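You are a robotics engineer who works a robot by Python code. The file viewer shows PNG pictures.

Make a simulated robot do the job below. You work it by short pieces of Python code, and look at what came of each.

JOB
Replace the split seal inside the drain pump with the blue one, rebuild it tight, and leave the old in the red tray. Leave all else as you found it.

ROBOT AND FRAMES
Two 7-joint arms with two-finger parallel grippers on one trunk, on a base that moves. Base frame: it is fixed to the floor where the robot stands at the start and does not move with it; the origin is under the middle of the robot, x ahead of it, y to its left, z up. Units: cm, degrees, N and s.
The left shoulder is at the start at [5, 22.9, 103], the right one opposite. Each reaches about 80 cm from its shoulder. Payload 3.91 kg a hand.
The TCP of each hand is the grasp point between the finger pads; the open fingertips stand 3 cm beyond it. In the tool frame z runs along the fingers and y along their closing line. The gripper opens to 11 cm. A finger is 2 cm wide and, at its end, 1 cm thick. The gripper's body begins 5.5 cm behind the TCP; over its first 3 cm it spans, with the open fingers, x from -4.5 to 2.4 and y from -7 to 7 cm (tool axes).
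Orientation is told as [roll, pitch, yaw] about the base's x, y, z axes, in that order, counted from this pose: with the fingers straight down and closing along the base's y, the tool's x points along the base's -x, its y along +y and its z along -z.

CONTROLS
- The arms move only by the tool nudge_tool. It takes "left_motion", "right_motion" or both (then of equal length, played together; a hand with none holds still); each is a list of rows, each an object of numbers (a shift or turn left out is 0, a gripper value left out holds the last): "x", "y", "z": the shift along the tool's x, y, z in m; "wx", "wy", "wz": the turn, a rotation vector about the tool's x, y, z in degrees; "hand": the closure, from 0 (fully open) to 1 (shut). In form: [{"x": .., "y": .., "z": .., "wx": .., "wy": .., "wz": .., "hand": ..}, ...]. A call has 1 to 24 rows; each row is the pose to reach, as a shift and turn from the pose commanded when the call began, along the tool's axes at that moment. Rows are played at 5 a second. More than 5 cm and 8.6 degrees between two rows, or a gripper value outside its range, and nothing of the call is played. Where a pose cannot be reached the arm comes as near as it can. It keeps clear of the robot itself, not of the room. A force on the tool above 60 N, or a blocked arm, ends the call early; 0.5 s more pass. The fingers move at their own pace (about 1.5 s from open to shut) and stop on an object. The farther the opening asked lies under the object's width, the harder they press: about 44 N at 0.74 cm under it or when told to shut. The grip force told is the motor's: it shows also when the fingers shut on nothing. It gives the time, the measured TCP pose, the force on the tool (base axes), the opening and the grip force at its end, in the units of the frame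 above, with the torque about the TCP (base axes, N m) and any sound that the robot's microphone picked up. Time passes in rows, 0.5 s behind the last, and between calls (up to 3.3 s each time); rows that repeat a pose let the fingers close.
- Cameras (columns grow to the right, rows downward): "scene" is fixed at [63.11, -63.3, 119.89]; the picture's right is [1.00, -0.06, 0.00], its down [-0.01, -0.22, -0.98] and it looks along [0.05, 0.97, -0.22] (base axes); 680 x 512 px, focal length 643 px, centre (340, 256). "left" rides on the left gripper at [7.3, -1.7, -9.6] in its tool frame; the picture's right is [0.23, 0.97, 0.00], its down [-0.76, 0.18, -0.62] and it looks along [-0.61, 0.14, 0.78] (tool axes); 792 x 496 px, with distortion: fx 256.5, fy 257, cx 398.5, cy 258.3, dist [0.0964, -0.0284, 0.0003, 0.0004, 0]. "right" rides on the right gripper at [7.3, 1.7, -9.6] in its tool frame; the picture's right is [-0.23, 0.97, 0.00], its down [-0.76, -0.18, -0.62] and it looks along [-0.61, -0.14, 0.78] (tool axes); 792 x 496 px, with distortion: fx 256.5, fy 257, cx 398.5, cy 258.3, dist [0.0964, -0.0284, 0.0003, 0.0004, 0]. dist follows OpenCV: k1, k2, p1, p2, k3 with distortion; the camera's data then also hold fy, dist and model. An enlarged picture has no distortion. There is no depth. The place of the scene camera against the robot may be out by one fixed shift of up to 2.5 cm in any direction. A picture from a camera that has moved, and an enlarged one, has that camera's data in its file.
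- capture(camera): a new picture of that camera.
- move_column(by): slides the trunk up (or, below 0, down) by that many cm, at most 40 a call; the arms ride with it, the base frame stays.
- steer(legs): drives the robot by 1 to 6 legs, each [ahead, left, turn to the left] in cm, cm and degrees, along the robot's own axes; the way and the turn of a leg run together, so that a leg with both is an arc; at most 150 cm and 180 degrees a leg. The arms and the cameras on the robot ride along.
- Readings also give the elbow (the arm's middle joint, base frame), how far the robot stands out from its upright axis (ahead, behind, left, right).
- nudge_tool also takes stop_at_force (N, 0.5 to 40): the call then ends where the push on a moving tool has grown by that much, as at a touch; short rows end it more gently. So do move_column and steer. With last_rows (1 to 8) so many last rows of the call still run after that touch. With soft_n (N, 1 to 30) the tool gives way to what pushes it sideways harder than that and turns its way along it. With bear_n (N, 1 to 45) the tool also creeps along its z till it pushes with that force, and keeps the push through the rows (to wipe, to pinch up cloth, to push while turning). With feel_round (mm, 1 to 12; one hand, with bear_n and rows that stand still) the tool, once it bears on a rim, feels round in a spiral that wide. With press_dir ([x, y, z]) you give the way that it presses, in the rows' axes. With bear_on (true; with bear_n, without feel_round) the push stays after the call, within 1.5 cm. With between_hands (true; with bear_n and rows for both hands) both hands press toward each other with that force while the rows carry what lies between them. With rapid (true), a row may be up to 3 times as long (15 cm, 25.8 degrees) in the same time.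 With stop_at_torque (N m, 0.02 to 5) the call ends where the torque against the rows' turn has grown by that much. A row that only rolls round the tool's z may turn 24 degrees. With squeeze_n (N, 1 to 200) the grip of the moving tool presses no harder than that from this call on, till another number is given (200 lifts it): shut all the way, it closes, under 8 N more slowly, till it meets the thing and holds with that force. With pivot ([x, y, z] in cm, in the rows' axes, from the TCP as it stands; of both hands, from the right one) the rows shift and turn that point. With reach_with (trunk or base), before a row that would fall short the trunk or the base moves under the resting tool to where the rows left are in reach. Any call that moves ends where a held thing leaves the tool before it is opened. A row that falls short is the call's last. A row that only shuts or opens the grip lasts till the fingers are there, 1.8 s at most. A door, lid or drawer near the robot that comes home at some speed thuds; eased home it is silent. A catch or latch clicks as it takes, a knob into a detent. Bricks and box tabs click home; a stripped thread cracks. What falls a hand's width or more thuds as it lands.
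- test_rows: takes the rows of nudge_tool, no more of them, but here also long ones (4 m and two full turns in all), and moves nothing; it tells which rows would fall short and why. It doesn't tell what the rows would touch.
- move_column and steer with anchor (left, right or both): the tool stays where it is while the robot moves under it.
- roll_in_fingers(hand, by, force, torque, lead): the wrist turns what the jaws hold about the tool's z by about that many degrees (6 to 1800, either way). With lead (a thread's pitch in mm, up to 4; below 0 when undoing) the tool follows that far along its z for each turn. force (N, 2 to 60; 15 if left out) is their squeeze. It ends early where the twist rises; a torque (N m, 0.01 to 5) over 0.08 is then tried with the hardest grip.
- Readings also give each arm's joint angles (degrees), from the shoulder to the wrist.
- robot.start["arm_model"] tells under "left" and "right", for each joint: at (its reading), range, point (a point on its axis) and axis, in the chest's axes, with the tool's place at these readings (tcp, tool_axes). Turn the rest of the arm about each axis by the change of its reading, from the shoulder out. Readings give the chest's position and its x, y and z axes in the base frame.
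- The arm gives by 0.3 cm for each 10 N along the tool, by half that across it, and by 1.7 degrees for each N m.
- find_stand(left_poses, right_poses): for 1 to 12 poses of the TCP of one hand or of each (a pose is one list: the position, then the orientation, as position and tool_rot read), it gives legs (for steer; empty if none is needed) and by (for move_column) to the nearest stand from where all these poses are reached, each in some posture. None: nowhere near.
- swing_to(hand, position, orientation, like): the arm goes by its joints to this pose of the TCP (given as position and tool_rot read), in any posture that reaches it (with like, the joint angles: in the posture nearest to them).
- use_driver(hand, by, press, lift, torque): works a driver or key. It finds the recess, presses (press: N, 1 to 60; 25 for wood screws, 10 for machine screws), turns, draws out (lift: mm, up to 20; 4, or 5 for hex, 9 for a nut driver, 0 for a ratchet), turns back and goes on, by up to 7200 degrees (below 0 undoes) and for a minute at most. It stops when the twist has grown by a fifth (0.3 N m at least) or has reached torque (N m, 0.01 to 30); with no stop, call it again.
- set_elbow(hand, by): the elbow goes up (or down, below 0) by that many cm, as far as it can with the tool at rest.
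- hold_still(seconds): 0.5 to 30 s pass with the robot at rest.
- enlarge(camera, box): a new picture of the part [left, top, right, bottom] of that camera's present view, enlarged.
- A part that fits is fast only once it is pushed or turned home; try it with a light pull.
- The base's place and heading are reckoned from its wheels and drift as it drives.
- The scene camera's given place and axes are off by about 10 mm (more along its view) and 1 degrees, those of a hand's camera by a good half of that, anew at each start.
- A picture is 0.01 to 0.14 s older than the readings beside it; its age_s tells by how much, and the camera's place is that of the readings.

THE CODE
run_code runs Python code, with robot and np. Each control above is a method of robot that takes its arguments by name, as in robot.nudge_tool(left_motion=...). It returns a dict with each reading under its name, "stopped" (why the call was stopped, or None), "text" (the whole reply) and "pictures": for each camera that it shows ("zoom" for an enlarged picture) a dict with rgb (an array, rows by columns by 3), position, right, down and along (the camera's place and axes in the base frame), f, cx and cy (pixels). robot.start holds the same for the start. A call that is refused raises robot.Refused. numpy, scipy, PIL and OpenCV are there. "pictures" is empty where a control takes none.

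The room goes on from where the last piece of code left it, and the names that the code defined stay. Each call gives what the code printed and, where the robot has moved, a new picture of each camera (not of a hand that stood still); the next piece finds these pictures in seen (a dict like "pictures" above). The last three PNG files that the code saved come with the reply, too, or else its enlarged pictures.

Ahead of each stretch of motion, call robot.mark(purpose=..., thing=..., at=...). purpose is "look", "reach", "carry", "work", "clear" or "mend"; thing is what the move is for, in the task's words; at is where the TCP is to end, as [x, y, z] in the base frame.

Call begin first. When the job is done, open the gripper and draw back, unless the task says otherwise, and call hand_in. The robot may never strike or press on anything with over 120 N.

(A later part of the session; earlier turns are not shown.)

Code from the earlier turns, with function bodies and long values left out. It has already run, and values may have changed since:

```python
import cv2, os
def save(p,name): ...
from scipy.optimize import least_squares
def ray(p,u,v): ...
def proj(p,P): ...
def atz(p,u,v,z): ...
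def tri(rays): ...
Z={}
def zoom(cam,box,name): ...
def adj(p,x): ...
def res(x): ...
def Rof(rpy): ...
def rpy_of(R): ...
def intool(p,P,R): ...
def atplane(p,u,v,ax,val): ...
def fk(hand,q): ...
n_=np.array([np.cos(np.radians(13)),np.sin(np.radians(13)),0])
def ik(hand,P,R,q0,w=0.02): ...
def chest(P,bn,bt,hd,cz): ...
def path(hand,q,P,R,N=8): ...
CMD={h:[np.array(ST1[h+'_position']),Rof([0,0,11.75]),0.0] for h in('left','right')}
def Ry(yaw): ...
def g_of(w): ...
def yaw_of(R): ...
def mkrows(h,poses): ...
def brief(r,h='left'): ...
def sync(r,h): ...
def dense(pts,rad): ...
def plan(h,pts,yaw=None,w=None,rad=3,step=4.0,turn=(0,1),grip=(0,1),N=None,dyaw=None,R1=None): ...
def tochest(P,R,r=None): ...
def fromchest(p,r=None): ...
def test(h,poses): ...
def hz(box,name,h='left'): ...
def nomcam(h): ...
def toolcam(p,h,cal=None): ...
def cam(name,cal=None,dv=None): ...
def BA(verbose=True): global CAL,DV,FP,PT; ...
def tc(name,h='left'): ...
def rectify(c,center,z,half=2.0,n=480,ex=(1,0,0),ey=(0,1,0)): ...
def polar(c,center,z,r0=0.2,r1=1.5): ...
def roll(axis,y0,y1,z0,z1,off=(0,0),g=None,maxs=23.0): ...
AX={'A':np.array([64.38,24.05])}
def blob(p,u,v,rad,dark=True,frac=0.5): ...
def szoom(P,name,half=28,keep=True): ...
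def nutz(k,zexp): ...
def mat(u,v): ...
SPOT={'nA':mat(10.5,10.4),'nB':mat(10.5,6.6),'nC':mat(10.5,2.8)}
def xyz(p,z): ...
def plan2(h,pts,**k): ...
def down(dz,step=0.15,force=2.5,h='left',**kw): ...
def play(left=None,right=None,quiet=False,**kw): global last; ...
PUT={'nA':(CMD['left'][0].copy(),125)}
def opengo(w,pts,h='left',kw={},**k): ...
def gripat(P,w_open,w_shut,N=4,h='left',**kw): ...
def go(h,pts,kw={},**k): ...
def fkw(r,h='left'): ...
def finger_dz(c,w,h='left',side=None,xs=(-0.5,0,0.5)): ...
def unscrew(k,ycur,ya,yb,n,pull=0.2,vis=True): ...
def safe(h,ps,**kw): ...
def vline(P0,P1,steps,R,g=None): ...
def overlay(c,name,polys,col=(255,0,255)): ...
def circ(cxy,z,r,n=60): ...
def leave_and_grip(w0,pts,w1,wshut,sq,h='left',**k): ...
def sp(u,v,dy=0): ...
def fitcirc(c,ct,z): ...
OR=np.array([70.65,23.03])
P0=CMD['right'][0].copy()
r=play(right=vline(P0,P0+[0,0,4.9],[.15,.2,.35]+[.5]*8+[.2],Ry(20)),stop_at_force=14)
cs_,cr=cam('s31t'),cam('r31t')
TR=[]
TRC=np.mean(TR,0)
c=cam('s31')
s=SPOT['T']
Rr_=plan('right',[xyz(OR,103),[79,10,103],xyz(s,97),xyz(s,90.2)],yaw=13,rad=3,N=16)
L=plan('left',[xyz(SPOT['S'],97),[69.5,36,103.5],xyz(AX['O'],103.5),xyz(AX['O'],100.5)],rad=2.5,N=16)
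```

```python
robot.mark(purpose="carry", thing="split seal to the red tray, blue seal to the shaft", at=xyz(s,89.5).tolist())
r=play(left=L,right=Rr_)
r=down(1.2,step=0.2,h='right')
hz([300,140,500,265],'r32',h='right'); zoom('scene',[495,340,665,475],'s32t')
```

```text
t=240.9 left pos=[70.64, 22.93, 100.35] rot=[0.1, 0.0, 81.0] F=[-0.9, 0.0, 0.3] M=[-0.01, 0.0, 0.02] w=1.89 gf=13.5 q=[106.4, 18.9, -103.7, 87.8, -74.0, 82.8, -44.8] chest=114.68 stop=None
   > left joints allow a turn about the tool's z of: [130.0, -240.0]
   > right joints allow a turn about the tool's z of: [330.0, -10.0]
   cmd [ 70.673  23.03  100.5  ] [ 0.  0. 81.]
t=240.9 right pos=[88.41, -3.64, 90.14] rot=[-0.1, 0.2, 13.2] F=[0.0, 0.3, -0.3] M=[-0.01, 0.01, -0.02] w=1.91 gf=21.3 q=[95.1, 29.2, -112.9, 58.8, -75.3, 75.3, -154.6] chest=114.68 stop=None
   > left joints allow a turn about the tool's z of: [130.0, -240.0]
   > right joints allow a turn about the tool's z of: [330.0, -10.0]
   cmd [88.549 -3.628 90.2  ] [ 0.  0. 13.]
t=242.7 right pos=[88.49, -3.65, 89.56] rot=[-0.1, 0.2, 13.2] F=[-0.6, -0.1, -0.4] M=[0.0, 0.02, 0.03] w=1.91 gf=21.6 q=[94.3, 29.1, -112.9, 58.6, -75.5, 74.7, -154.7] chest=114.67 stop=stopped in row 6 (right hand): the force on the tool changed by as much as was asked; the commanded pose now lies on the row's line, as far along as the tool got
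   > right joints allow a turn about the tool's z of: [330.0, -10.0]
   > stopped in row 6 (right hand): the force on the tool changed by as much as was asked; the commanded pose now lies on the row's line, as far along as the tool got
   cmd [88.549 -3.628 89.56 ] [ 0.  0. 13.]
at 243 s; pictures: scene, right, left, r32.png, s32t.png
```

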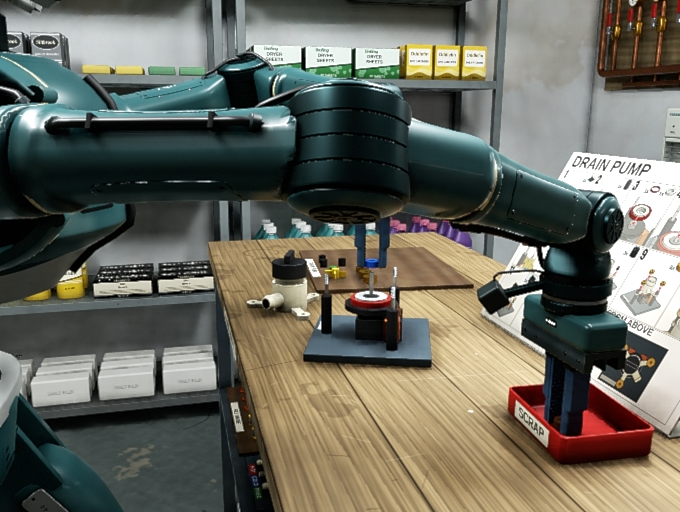

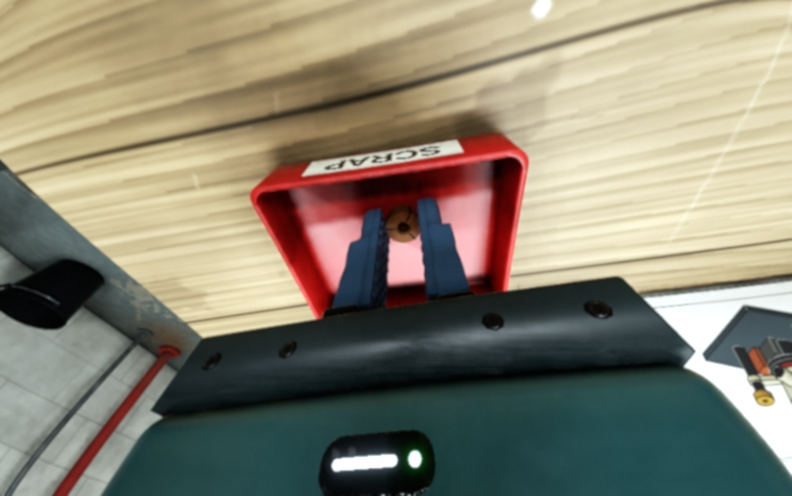

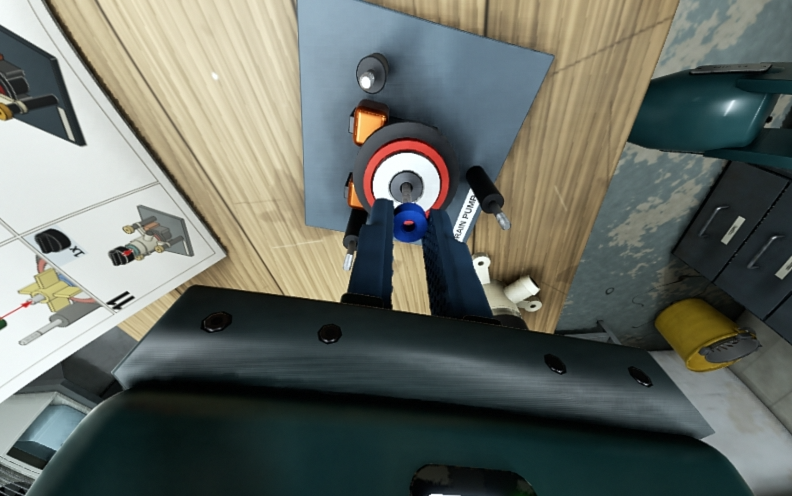

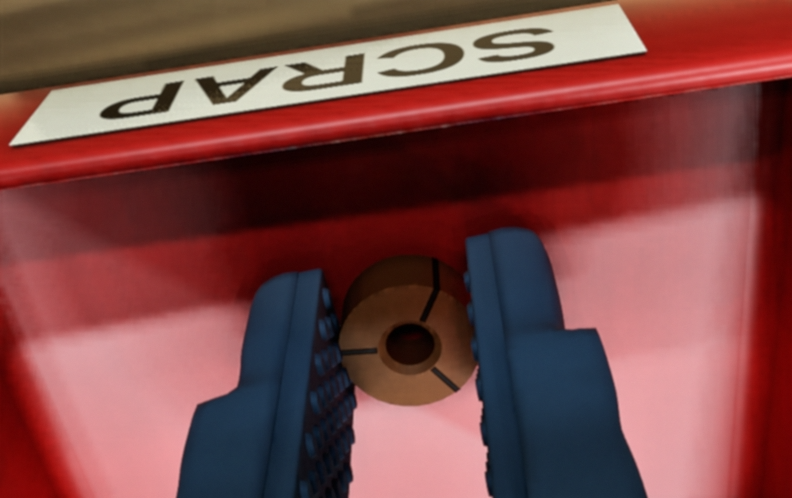

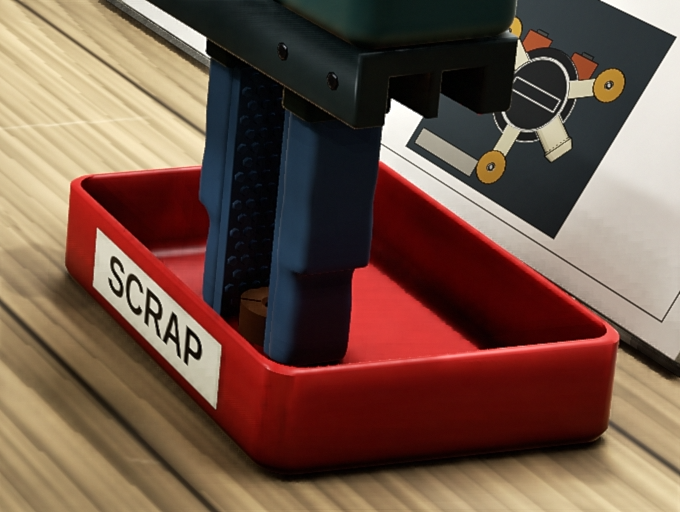

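```python
s=SPOT['T']; robot.mark(purpose="clear", thing="split seal in the red tray", at=[65.5,-8,120.5])
r=leave_and_grip(3.4,[xyz(s,99),[65.5,-8,120.5]],8.0,None,None,h='right',yaw=20,rad=5,step=4.5)
hz([340,165,480,253],'l33f'); c=szoom(xyz(AX['O'],96.3),'s33',half=24); zoom('scene',[495,365,665,475],'s33t')
```

```text
13 rows
t=245.9 right pos=[65.42, -7.94, 120.53] rot=[-0.2, -0.4, 20.0] F=[0.2, -0.6, 0.2] M=[0.01, 0.0, -0.01] w=7.99 gf=0.0 q=[135.5, 54.0, -99.0, 106.2, -56.2, 108.9, -132.4] chest=114.72 stop=None
   > right joints allow a turn about the tool's z of: [320.0, -40.0]
   cmd [ 65.5  -8.  120.5] [ 0.  0. 20.]
at 246 s; pictures: scene, right, l33f.png, s33.png, s33t.png
```

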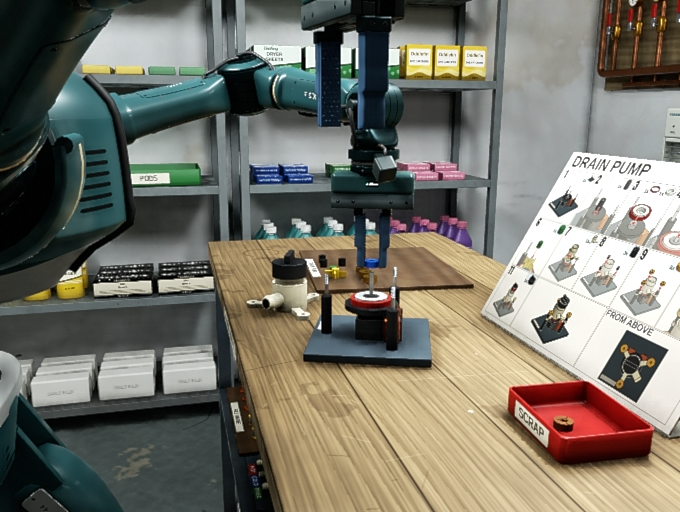

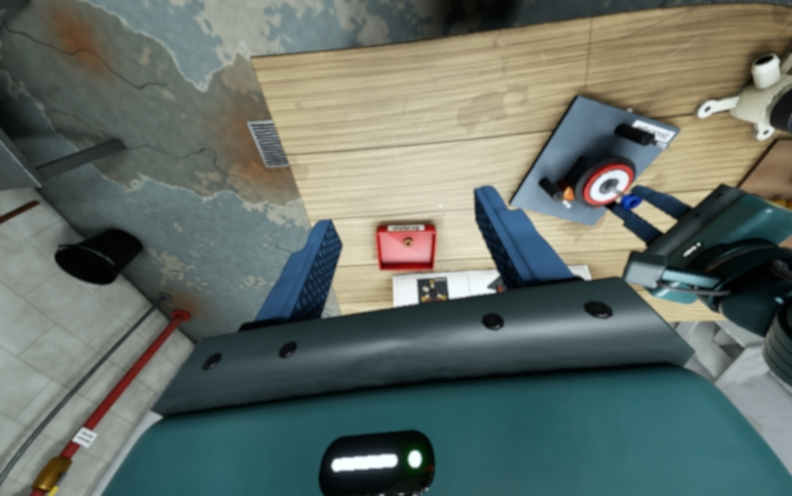

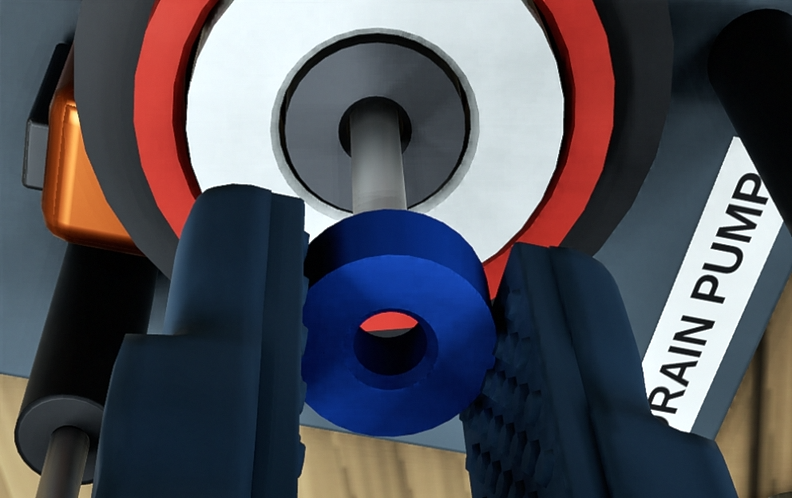

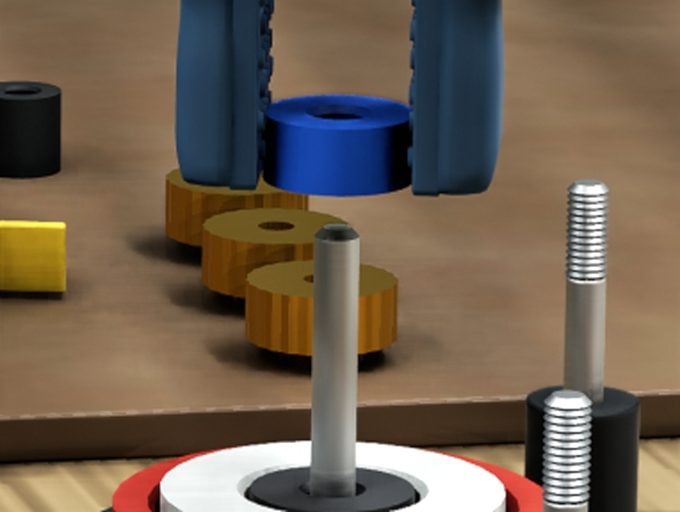

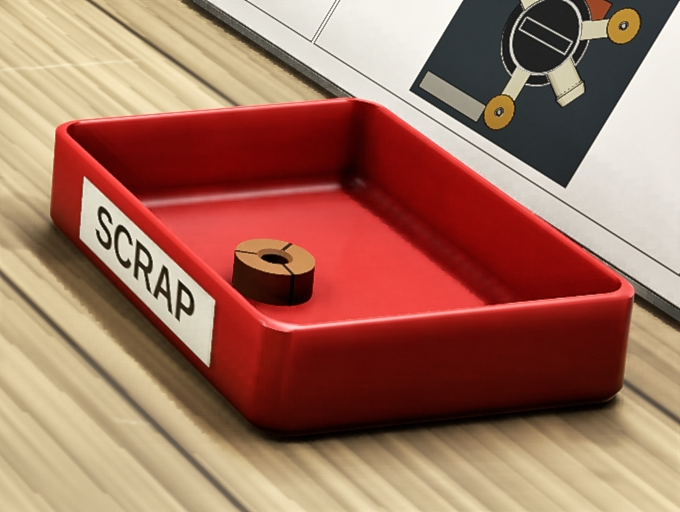

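```python
def fing_z(c,w,h='left',yy=0.45):
    """hand height error from the front lower edges of both fingers, seen edge-on"""
    P,R,_=CMD[h]; sx=1 if (R@[1,0,0])@(c['position']-P)>0 else -1
    im=c['rgb'].astype(float); bl=((im[...,2]-im[...,0])/(im.sum(2)+20)).astype(np.float32); out=[]
    for side in(-1,1):
        zs=np.linspace(-0.5,0.5,101); pts=np.array([P+R@[sx*FP[0],side*(w/2+0.25),3]+[0,0,z] for z in zs]); uv=proj(c,pts).astype(np.float32)
        v=cv2.remap(bl,uv[:,0][None],uv[:,1][None],cv2.INTER_LINEAR)[0]
        gr=np.convolve(v,[1,1,1,0,-1,-1,-1],'same'); gr[:4]=gr[-4:]=0; out.append(round(float(zs[gr.argmax()]),3))
    return out
c=cam('s33'); dz=fing_z(c,1.89); print(dz); dz=np.mean(dz)
st_=atplane(c,341,112,1,23.1); sh=atplane(c,337,231,1,23.1); ro=atplane(c,333,488,1,23.1); print('scene: seal top',st_,'shaft top',sh,'rotor',ro)
h=cam('l33f'); a=atz(h,391,345,st_[2]-dz); b=atz(h,375,126,ro[2]-dz); print('hand: seal',a,'rotor',b,'diff',b-a)
```

```text
[0.02, 0.03]
scene: seal top [70.62  23.1   98.346] shaft top [70.591 23.1   96.74 ] rotor [70.589 23.1   93.227]
hand: seal [70.672 22.941 98.321] rotor [70.676 23.007 93.202] diff [ 0.005  0.066 -5.119]
at 246 s; pictures: none, as the robot has not moved
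```

```python
P0=CMD['left'][0].copy(); P1_=P0+[-0.015,0.06,-0.25]; R=CMD['left'][1]
robot.mark(purpose="carry", thing="blue seal, onto the shaft", at=xyz(P1_,96.29).tolist())
ps=[(P1_,R,None)]+vline(P1_,xyz(P1_,96.05),[.25,.3,.4]+[.5]*5+[.3,.2,.15,.1],R)
r=play(left=ps,stop_at_force=4)
hz([340,165,480,253],'l34f'); c=szoom(xyz(AX['O'],95),'s34',half=24); print(fing_z(c,1.89))
```

```text
t=249.3 left pos=[70.66, 23.06, 96.17] rot=[0.1, 0.0, 81.0] F=[-0.8, 0.0, 0.5] M=[0.0, 0.02, 0.02] w=1.89 gf=13.2 q=[102.4, 18.9, -105.8, 88.7, -77.7, 78.8, -43.9] chest=114.71 stop=stopped in row 13 (left hand): the force on the tool changed by as much as was asked; the commanded pose now lies on the row's line, as far along as the tool got
   > left joints allow a turn about the tool's z of: [130.0, -230.0]
   > stopped in row 13 (left hand): the force on the tool changed by as much as was asked; the commanded pose now lies on the row's line, as far along as the tool got
   cmd [70.658 23.09  96.169] [ 0.  0. 81.]
[0.11, 0.12]
at 249 s; pictures: scene, left, l34f.png, s34.png
```

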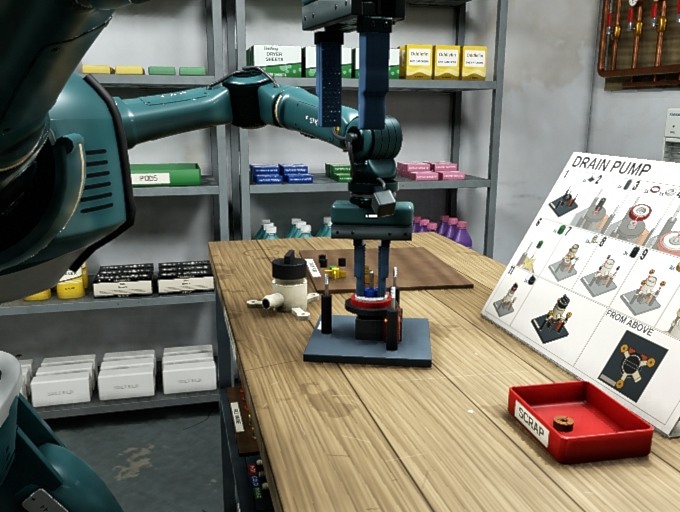

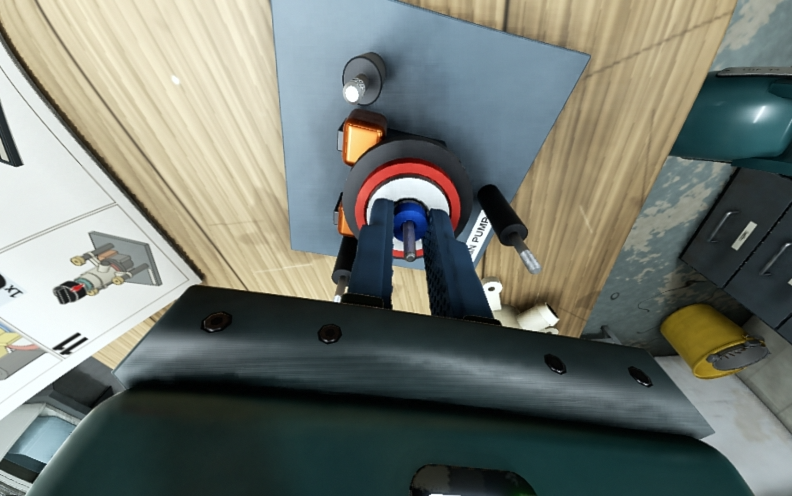

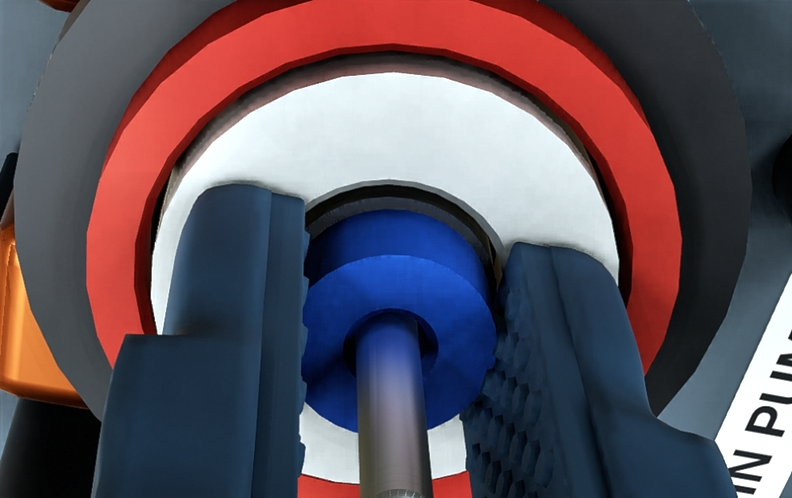

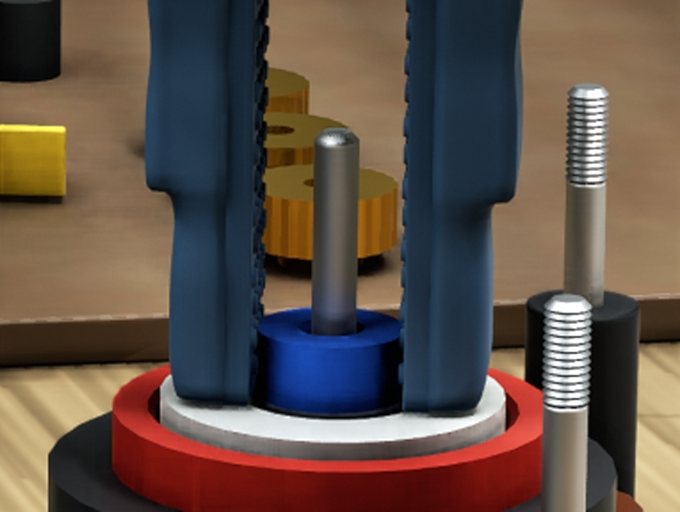

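```python
print('seal top',atplane(c,331,327,1,23.1)); CMD['left'][0][2]+=0.10
s=SPOT['I']; P0=CMD['left'][0].copy()
robot.mark(purpose="reach", thing="impeller on the mat", at=PUT['I'][0].tolist())
r=leave_and_grip(3.0,[xyz(P0,103.5),[69.5,36,103],xyz(s,96),xyz(s,90.06)],5.1,3.2,12,rad=3,step=4.0)
hz([320,160,500,273],'l35f'); c=szoom(xyz(AX['O'],95),'s35',half=30)
```

```text
seal top [70.549 23.1   94.121]
17 rows
t=254.2 left pos=[67.17, 56.99, 90.15] rot=[0.1, 0.2, 80.7] F=[0.4, -0.8, -0.5] M=[0.01, -0.02, 0.03] w=4.14 gf=10.4 q=[95.4, 57.1, -109.0, 80.4, -84.5, 76.3, -88.8] chest=114.87 stop=None
   > left joints allow a turn about the tool's z of: [80.0, -260.0]
   cmd [66.994 57.113 90.06 ] [ 0.  0. 81.]
at 254 s; pictures: scene, left, l35f.png, s35.png
```

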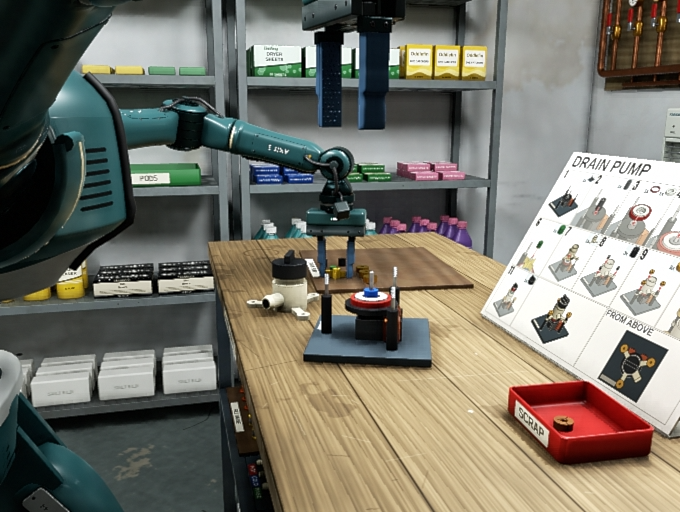

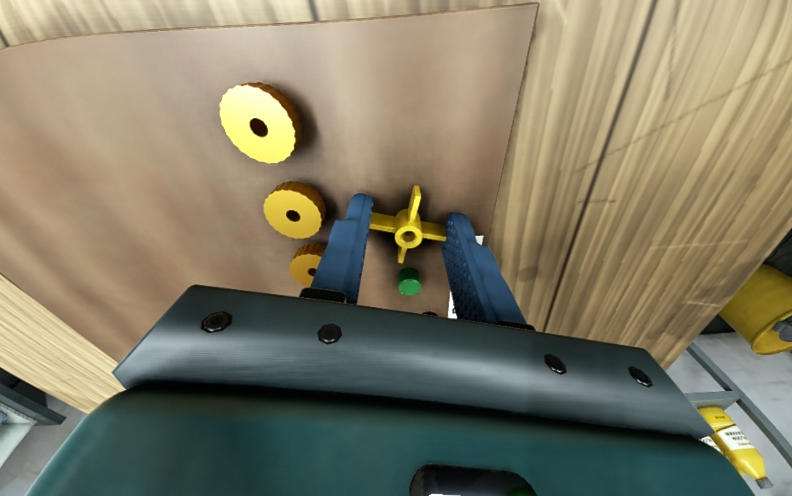

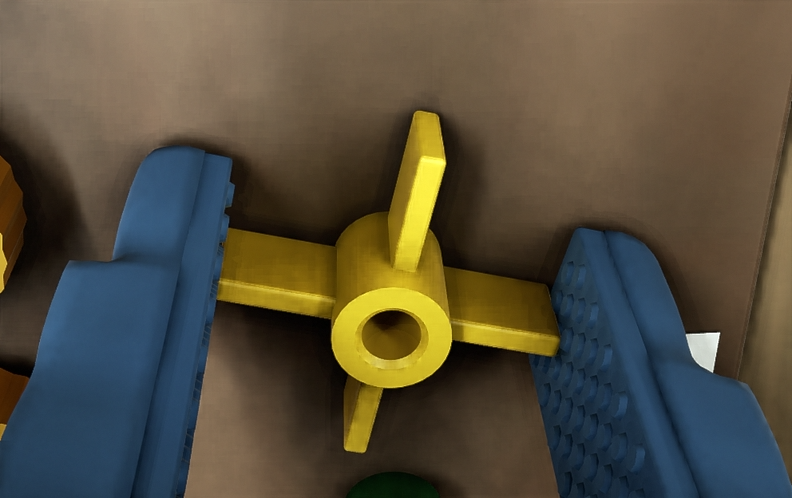

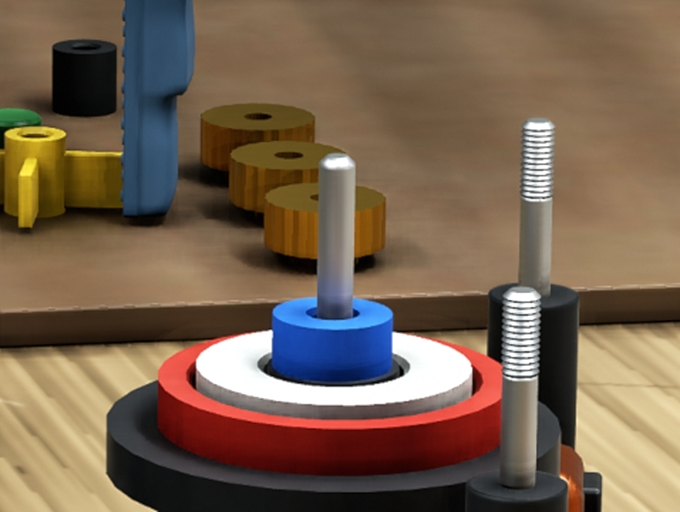

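```python
s=SPOT['I']; O2=AX['O']+[0.0,0.02]
robot.mark(purpose="carry", thing="impeller, onto the shaft", at=xyz(O2,97.35).tolist())
r=safe('left',plan('left',[xyz(s,96.5),[69.5,36,103.5],xyz(O2,103.5),xyz(O2,100.55)],rad=2.5,step=4.0))
hz([330,155,490,255],'l36f'); c=szoom(xyz(AX['O'],96.6),'s36',half=28); print(fing_z(c,4.14))
```

```text
t=257.5 left pos=[70.58, 23.11, 100.4] rot=[0.0, 0.1, 80.7] F=[0.5, -0.1, 0.5] M=[0.0, -0.02, -0.01] w=4.15 gf=10.6 q=[105.1, 19.3, -102.1, 87.9, -75.4, 83.8, -44.6] chest=114.83 stop=None
   > left joints allow a turn about the tool's z of: [130.0, -240.0]
   cmd [ 70.673  23.05  100.55 ] [ 0.  0. 81.]
[0.01, 0.03]
at 257 s; pictures: scene, left, l36f.png, s36.png
```

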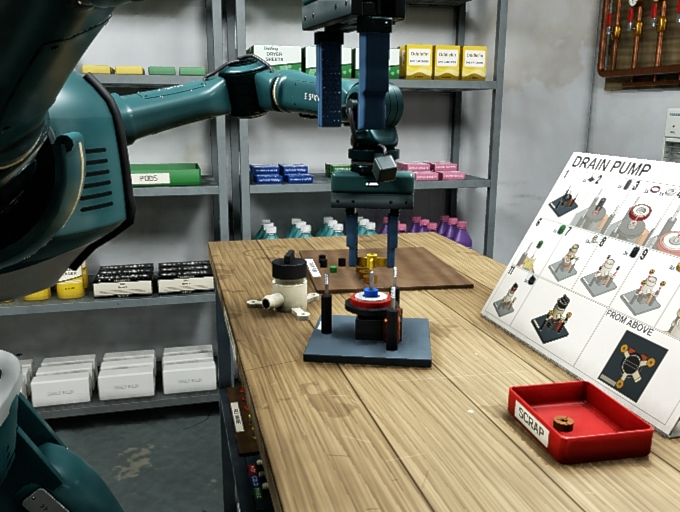

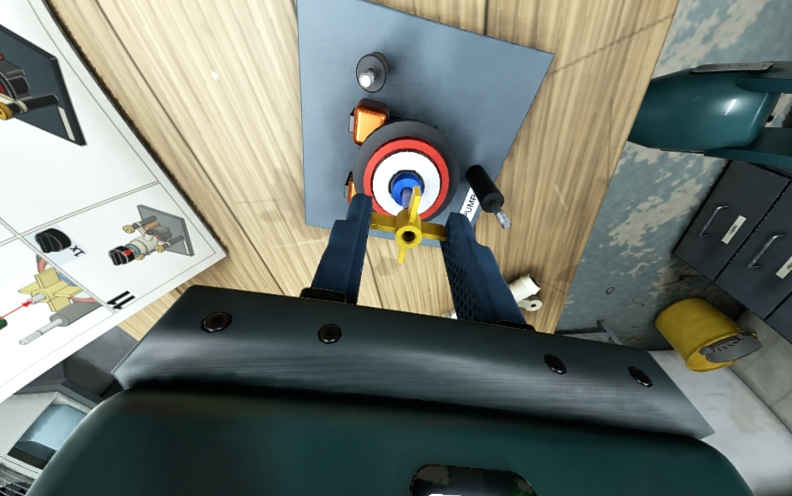

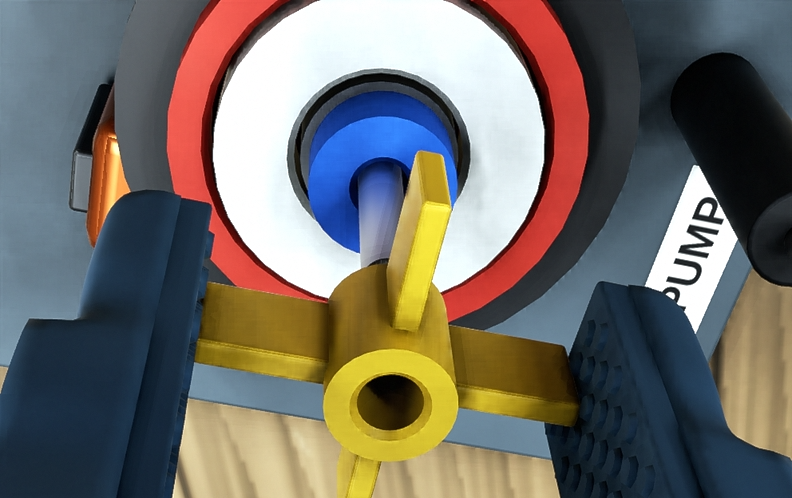

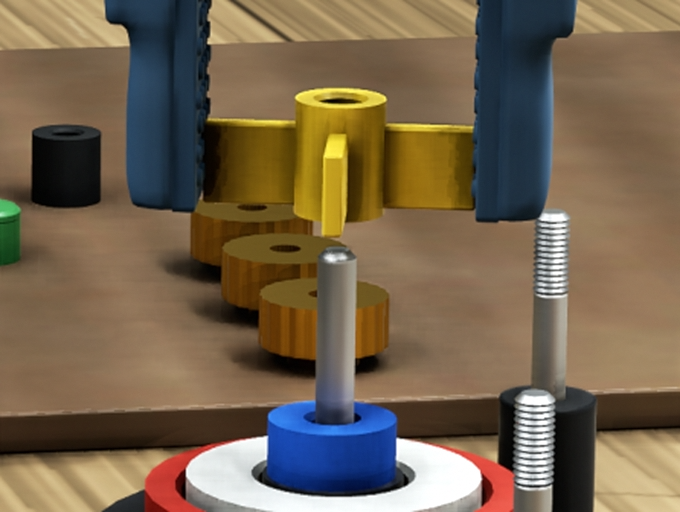

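```python
def whitering(name):
    p=Z[name]; im=p['rgb'].astype(float); m=(im.min(2)>175).astype(np.uint8)
    cs,_=cv2.findContours(m,cv2.RETR_LIST,cv2.CHAIN_APPROX_NONE); pts=np.vstack([c_[:,0] for c_ in cs if len(c_)>100]).astype(float)
    h=cam(name); Q=np.array([atz(h,u,v,93.22)[:2] for u,v in pts[::2]]); x=np.r_[AX['O'],2.29]
    for tol in(0.2,0.08,0.04):
        k=abs(np.hypot(*(Q-x[:2]).T)-x[2])<tol; x=least_squares(lambda x:np.hypot(*(Q[k]-x[:2]).T)-x[2],x,loss='soft_l1',f_scale=0.01).x
    return x
w33,w36=whitering('l33f'),whitering('l36f'); print(w33,w36)
SHAFT_REL=np.array([70.676,23.007])-w33[:2]
c=cam('s36'); it=atplane(c,341,97,1,23.1); print('scene imp top',it,'shaft',atplane(c,337.5,254,1,23.1))
a=atz(cam('l36f'),390.5,404.5,it[2]-0.02); print('imp',a,'diff',w36[:2]+SHAFT_REL-a[:2])
```

```text
[70.68  23.064  2.272] [70.674 23.024  2.277]
scene imp top [70.611 23.1   99.189] shaft [70.593 23.1   96.722]
imp [70.705 23.094 99.169] diff [-0.034 -0.128]
at 257 s; pictures: none, as the robot has not moved
```

```python
P0=CMD['left'][0].copy(); P1_=P0+[-0.025,-0.10,-0.25]; R=CMD['left'][1]
ps=[(P1_,R,None)]+vline(P1_,xyz(P1_,97.1),[.25,.3,.4]+[.5]*3+[.3,.2,.15,.1],R)
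r=play(left=ps,stop_at_force=4)
hz([320,160,500,273],'l37f'); c=szoom(xyz(AX['O'],96),'s37',half=30); print(fing_z(c,4.14))
```

```text
t=260.5 left pos=[70.78, 22.94, 97.27] rot=[0.1, 0.1, 80.7] F=[0.2, -0.6, -0.1] M=[0.02, 0.02, 0.02] w=4.15 gf=10.4 q=[103.2, 18.9, -105.0, 88.6, -77.0, 79.9, -44.0] chest=114.64 stop=stopped in row 11 (left hand): the force on the tool changed by as much as was asked; the commanded pose now lies on the row's line, as far along as the tool got
   > left joints allow a turn about the tool's z of: [130.0, -230.0]
   > stopped in row 11 (left hand): the force on the tool changed by as much as was asked; the commanded pose now lies on the row's line, as far along as the tool got
   cmd [70.648 22.95  97.271] [ 0.  0. 81.]
[0.02, 0.07]
at 260 s; pictures: scene, left, l37f.png, s37.png
```

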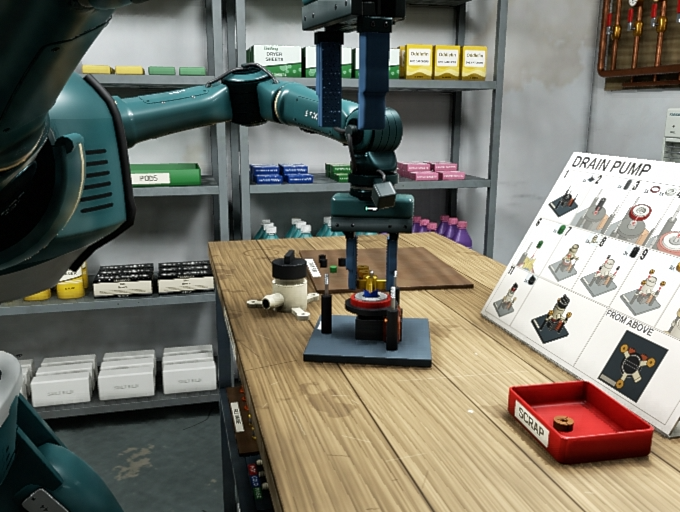

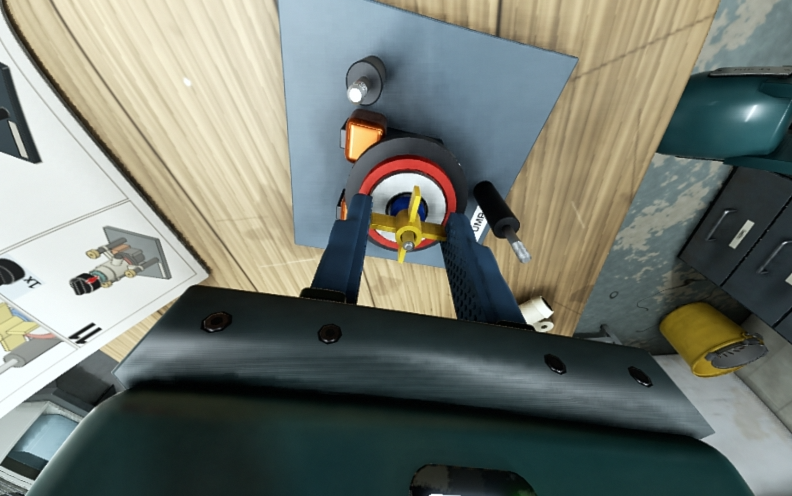

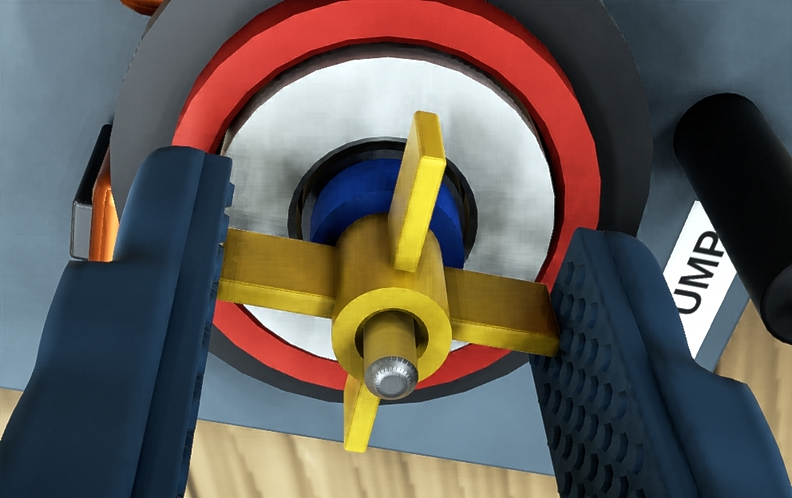

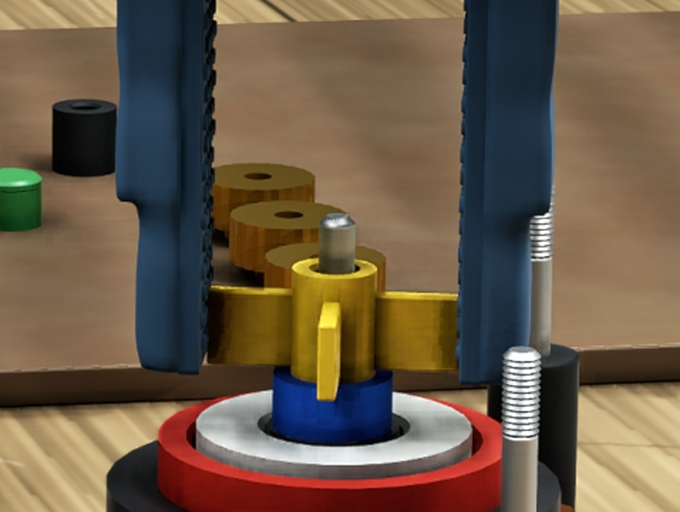

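```python
CMD['left'][0][2]+=0.04
s=SPOT['G']; P0=CMD['left'][0].copy()
robot.mark(purpose="reach", thing="green cap on the mat", at=PUT['G'][0].tolist())
r=leave_and_grip(5.2,[xyz(P0,103.5),[69.5,36,103],xyz(s,96),xyz(s+[-0.04,0],89.98)],2.8,0.6,40,yaw=82,rad=3,step=4.0)
hz([340,170,480,258],'l38f')
```

```text
18 rows
t=265.2 left pos=[66.85, 61.58, 89.89] rot=[0.0, 0.1, 82.0] F=[-0.4, 0.1, 0.0] M=[0.01, 0.01, 0.0] w=1.41 gf=33.0 q=[97.2, 57.7, -112.2, 73.2, -81.4, 75.9, -96.0] chest=114.6 stop=None
   > left joints allow a turn about the tool's z of: [70.0, -270.0]
   cmd [66.759 61.419 89.98 ] [ 0.  0. 82.]
at 265 s; pictures: scene, left, l38f.png
```

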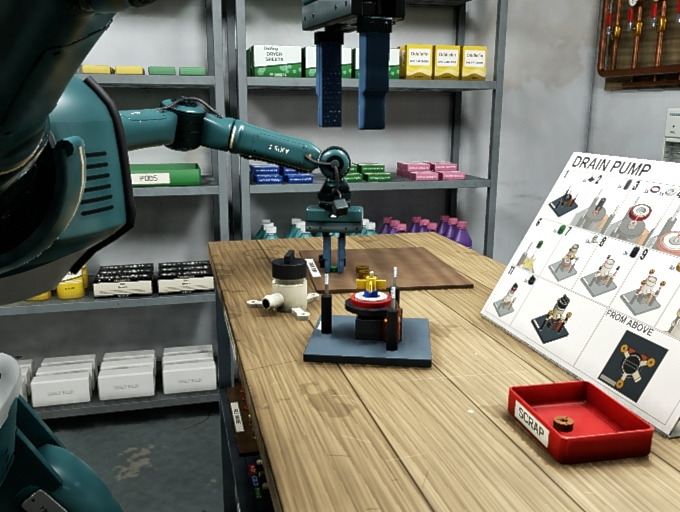

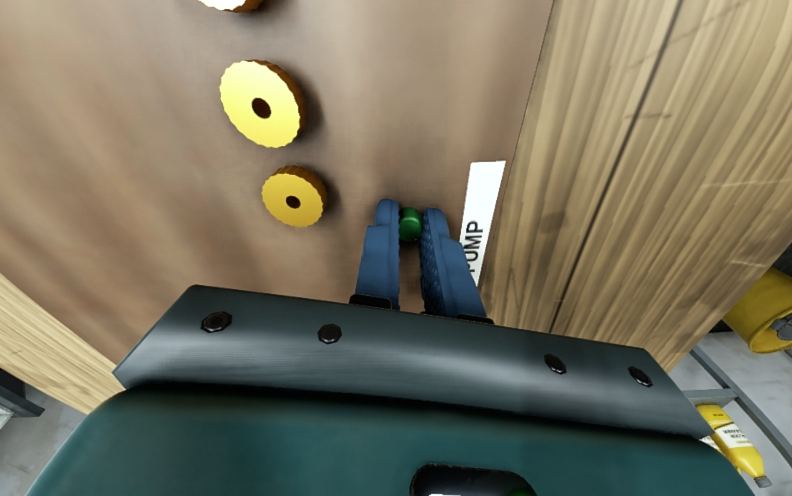

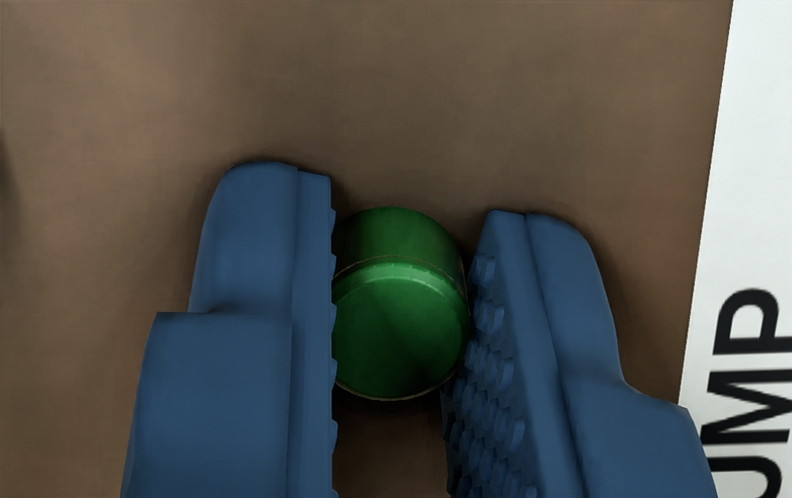

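```python
s=SPOT['G']; O2=AX['O']+[-0.01,-0.05]
robot.mark(purpose="carry", thing="green cap, onto the shaft", at=xyz(O2,99.05).tolist())
r=safe('left',plan('left',[xyz(CMD['left'][0],96.5),[69.5,36,103.5],xyz(O2,103.5),xyz(O2,100.4)],rad=2.5,step=4.0))
hz([330,155,490,255],'l39f'); c=szoom(xyz(AX['O'],96),'s39',half=26); print(fing_z(c,1.41))
def greenfit(name):
    im=Z[name]['rgb'].astype(float); m=((im[...,1]>im[...,0]*1.25+3)&(im[...,1]>im[...,2]*1.15+2)).astype(np.uint8); m=cv2.morphologyEx(m,cv2.MORPH_OPEN,np.ones((3,3)))
    n,l,stt,ce=cv2.connectedComponentsWithStats(m); k=1+stt[1:,4].argmax(); return stt[k]
for n in('l23f','l39f','s23','s24','s39'): print(n,greenfit(n))
print(whitering('l23f'),whitering('l39f'))
```

```text
t=268.7 left pos=[70.68, 23.0, 100.3] rot=[0.0, 0.1, 82.0] F=[0.1, -0.6, 0.2] M=[0.02, 0.01, 0.01] w=1.41 gf=32.1 q=[105.4, 19.1, -102.7, 87.8, -75.0, 83.3, -43.5] chest=114.82 stop=None
   > left joints allow a turn about the tool's z of: [130.0, -240.0]
   cmd [ 70.663  22.98  100.4  ] [ 0.  0. 82.]
[0.02, 0.02]
l23f [  332   204   138   190 21344]
l39f [  340   256   120   169 15762]
s23 [ 285  176  102  105 7987]
s24 [ 284   29   97  103 7520]
s39 [ 294   82   92  103 7428]
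[70.665 22.961  2.277] [70.673 23.031  2.276]
at 269 s; pictures: scene, left, l39f.png, s39.png
```

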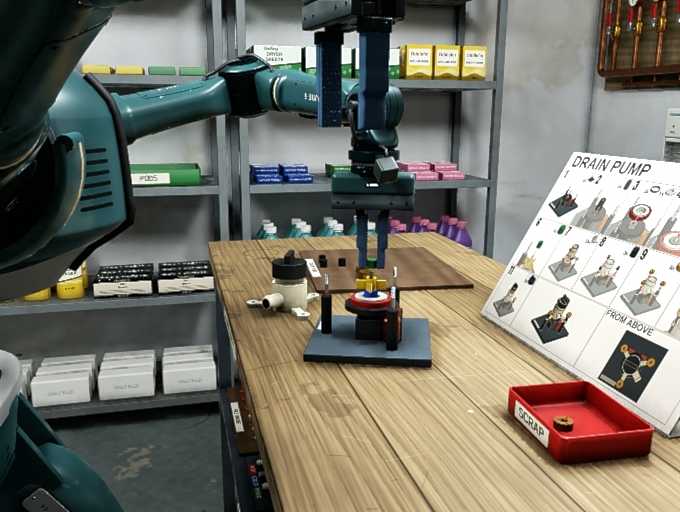

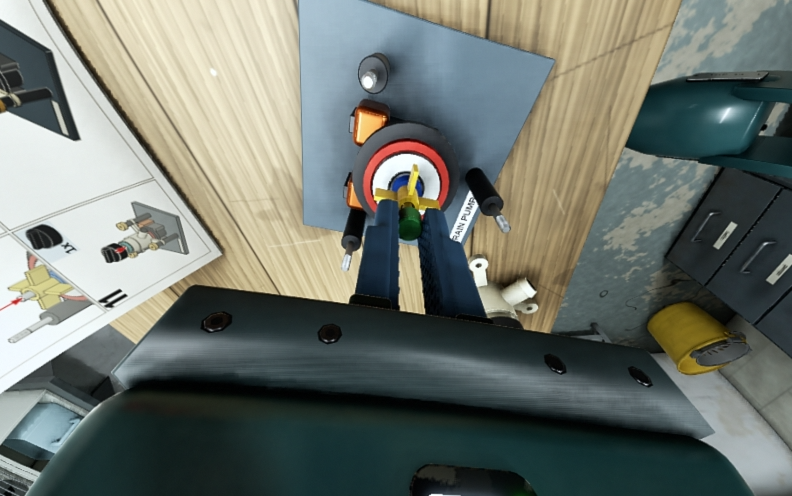

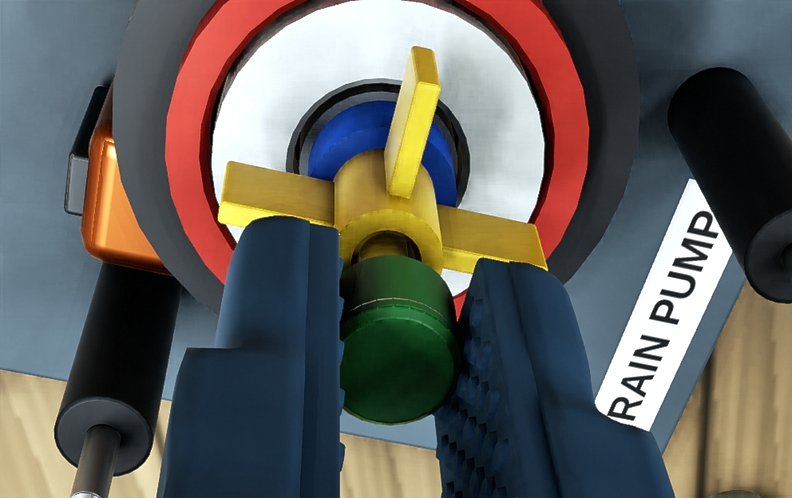

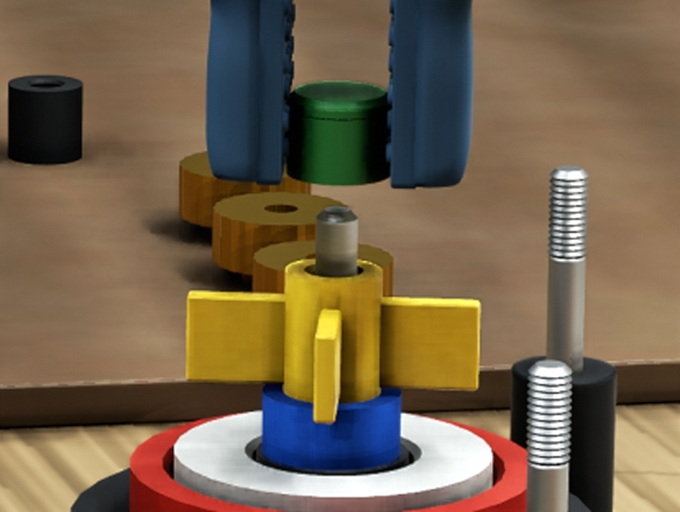

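```python
dzc=atplane(c,339,82,1,23.1)[2]-atplane(cam('s23'),337,176,1,23.1)[2]; print(dzc)
for zz,uv0,uv1 in((96.98,(390,394),(391,425)),(95.94,(388,204),(390,256))):
    a=atz(cam('l23f'),*uv0,zz)[:2]-whitering('l23f')[:2]; b=atz(cam('l39f'),*uv1,zz+dzc-0.02)[:2]-whitering('l39f')[:2]; print(a,b,'move by',a-b)
```

```text
1.3714368619898067
[-0.058  0.774] [-0.082  0.723] move by [0.024 0.05 ]
[ 0.073 -0.705] [ 0.045 -0.791] move by [0.028 0.086]
at 269 s; pictures: none, as the robot has not moved
```

```python
P0=CMD['left'][0].copy(); P1_=P0+[0.01,0.06,-0.2]; R=CMD['left'][1]
robot.mark(purpose="work", thing="green cap, pressed home on the shaft", at=xyz(P1_,99.03).tolist())
ps=[(P1_,R,None)]+vline(P1_,xyz(P1_,98.3),[.2]*5+[.15]*6,R)
r=play(left=ps,stop_at_force=18)
hz([340,170,480,258],'l40f'); c=szoom(xyz(AX['O'],96),'s40',half=26); print(fing_z(c,1.41)); print(greenfit('s40'),greenfit('s23'))
```

```text
t=271.3 left pos=[70.76, 23.26, 98.99] rot=[-0.1, 0.0, 81.9] F=[-0.9, 1.8, 13.5] M=[0.04, 0.05, 0.02] w=1.41 gf=31.3 q=[104.0, 19.2, -103.4, 88.2, -76.4, 81.8, -43.2] chest=114.83 stop=None
   > left joints allow a turn about the tool's z of: [130.0, -230.0]
   > heard: snap
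   cmd [70.673 23.04  98.3  ] [ 0.  0. 82.]
[0.38, 0.42]
[ 287  176   97  105 7780] [ 285  176  102  105 7987]
at 271 s; pictures: scene, left, l40f.png, s40.png
```

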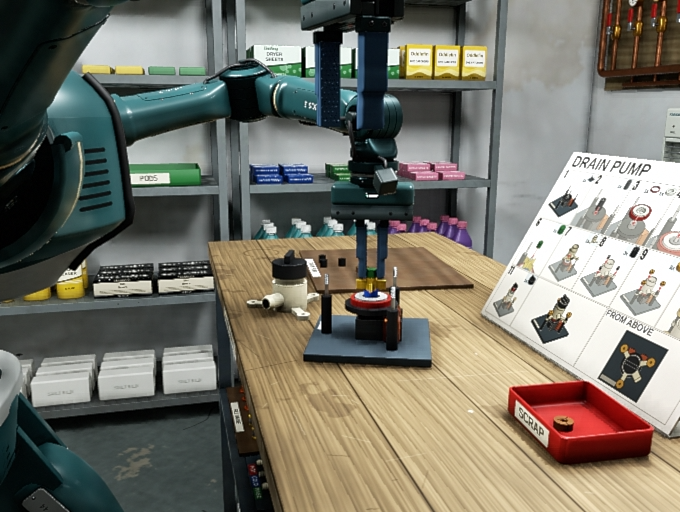

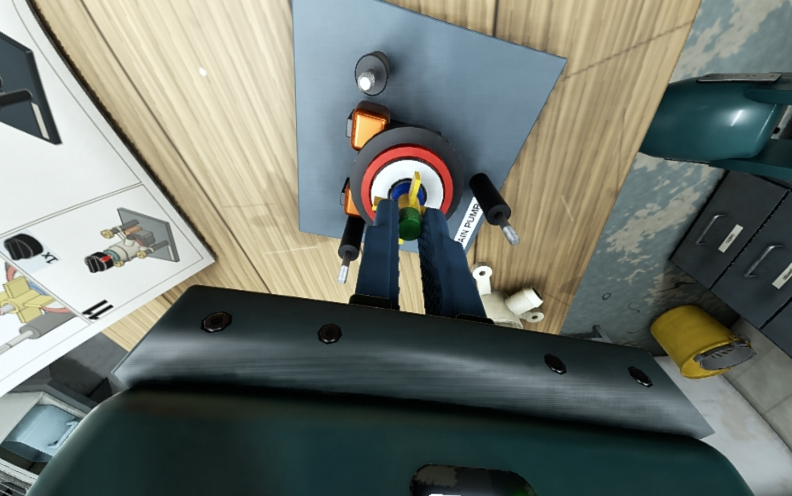

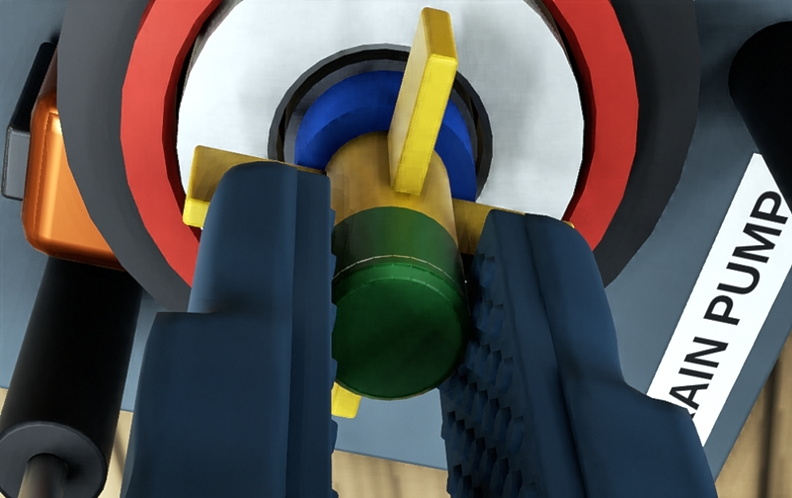

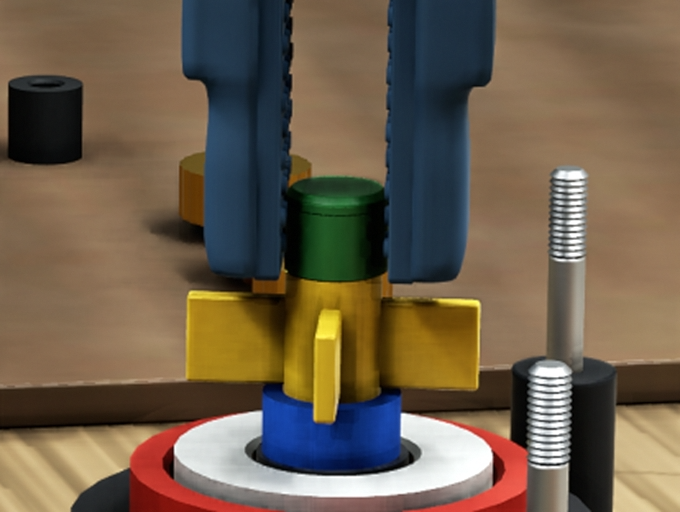

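```python
P0=CMD['left'][0].copy(); R=CMD['left'][1]
robot.mark(purpose="work", thing="green cap, light pull to check", at=xyz(P0,99.14).tolist())
r=play(left=vline(P0,xyz(P0,99.14),[.35,.3,.12,.07],R)+[(xyz(P0,99.14),R,None)]*2)
c=szoom(xyz(AX['O'],96),'s41',half=26); print(greenfit('s41'),greenfit('s23'))
```

```text
t=272.6 left pos=[70.77, 23.26, 98.99] rot=[0.1, -0.2, 82.1] F=[0.0, 3.4, -1.6] M=[0.04, 0.02, -0.01] w=1.41 gf=31.9 q=[104.1, 19.1, -103.4, 88.2, -76.3, 82.1, -43.2] chest=114.82 stop=None
   > left joints allow a turn about the tool's z of: [130.0, -240.0]
   cmd [70.673 23.04  99.14 ] [ 0.  0. 82.]
[ 287  176   98  105 7781] [ 285  176  102  105 7987]
at 273 s; pictures: scene, s41.png
```

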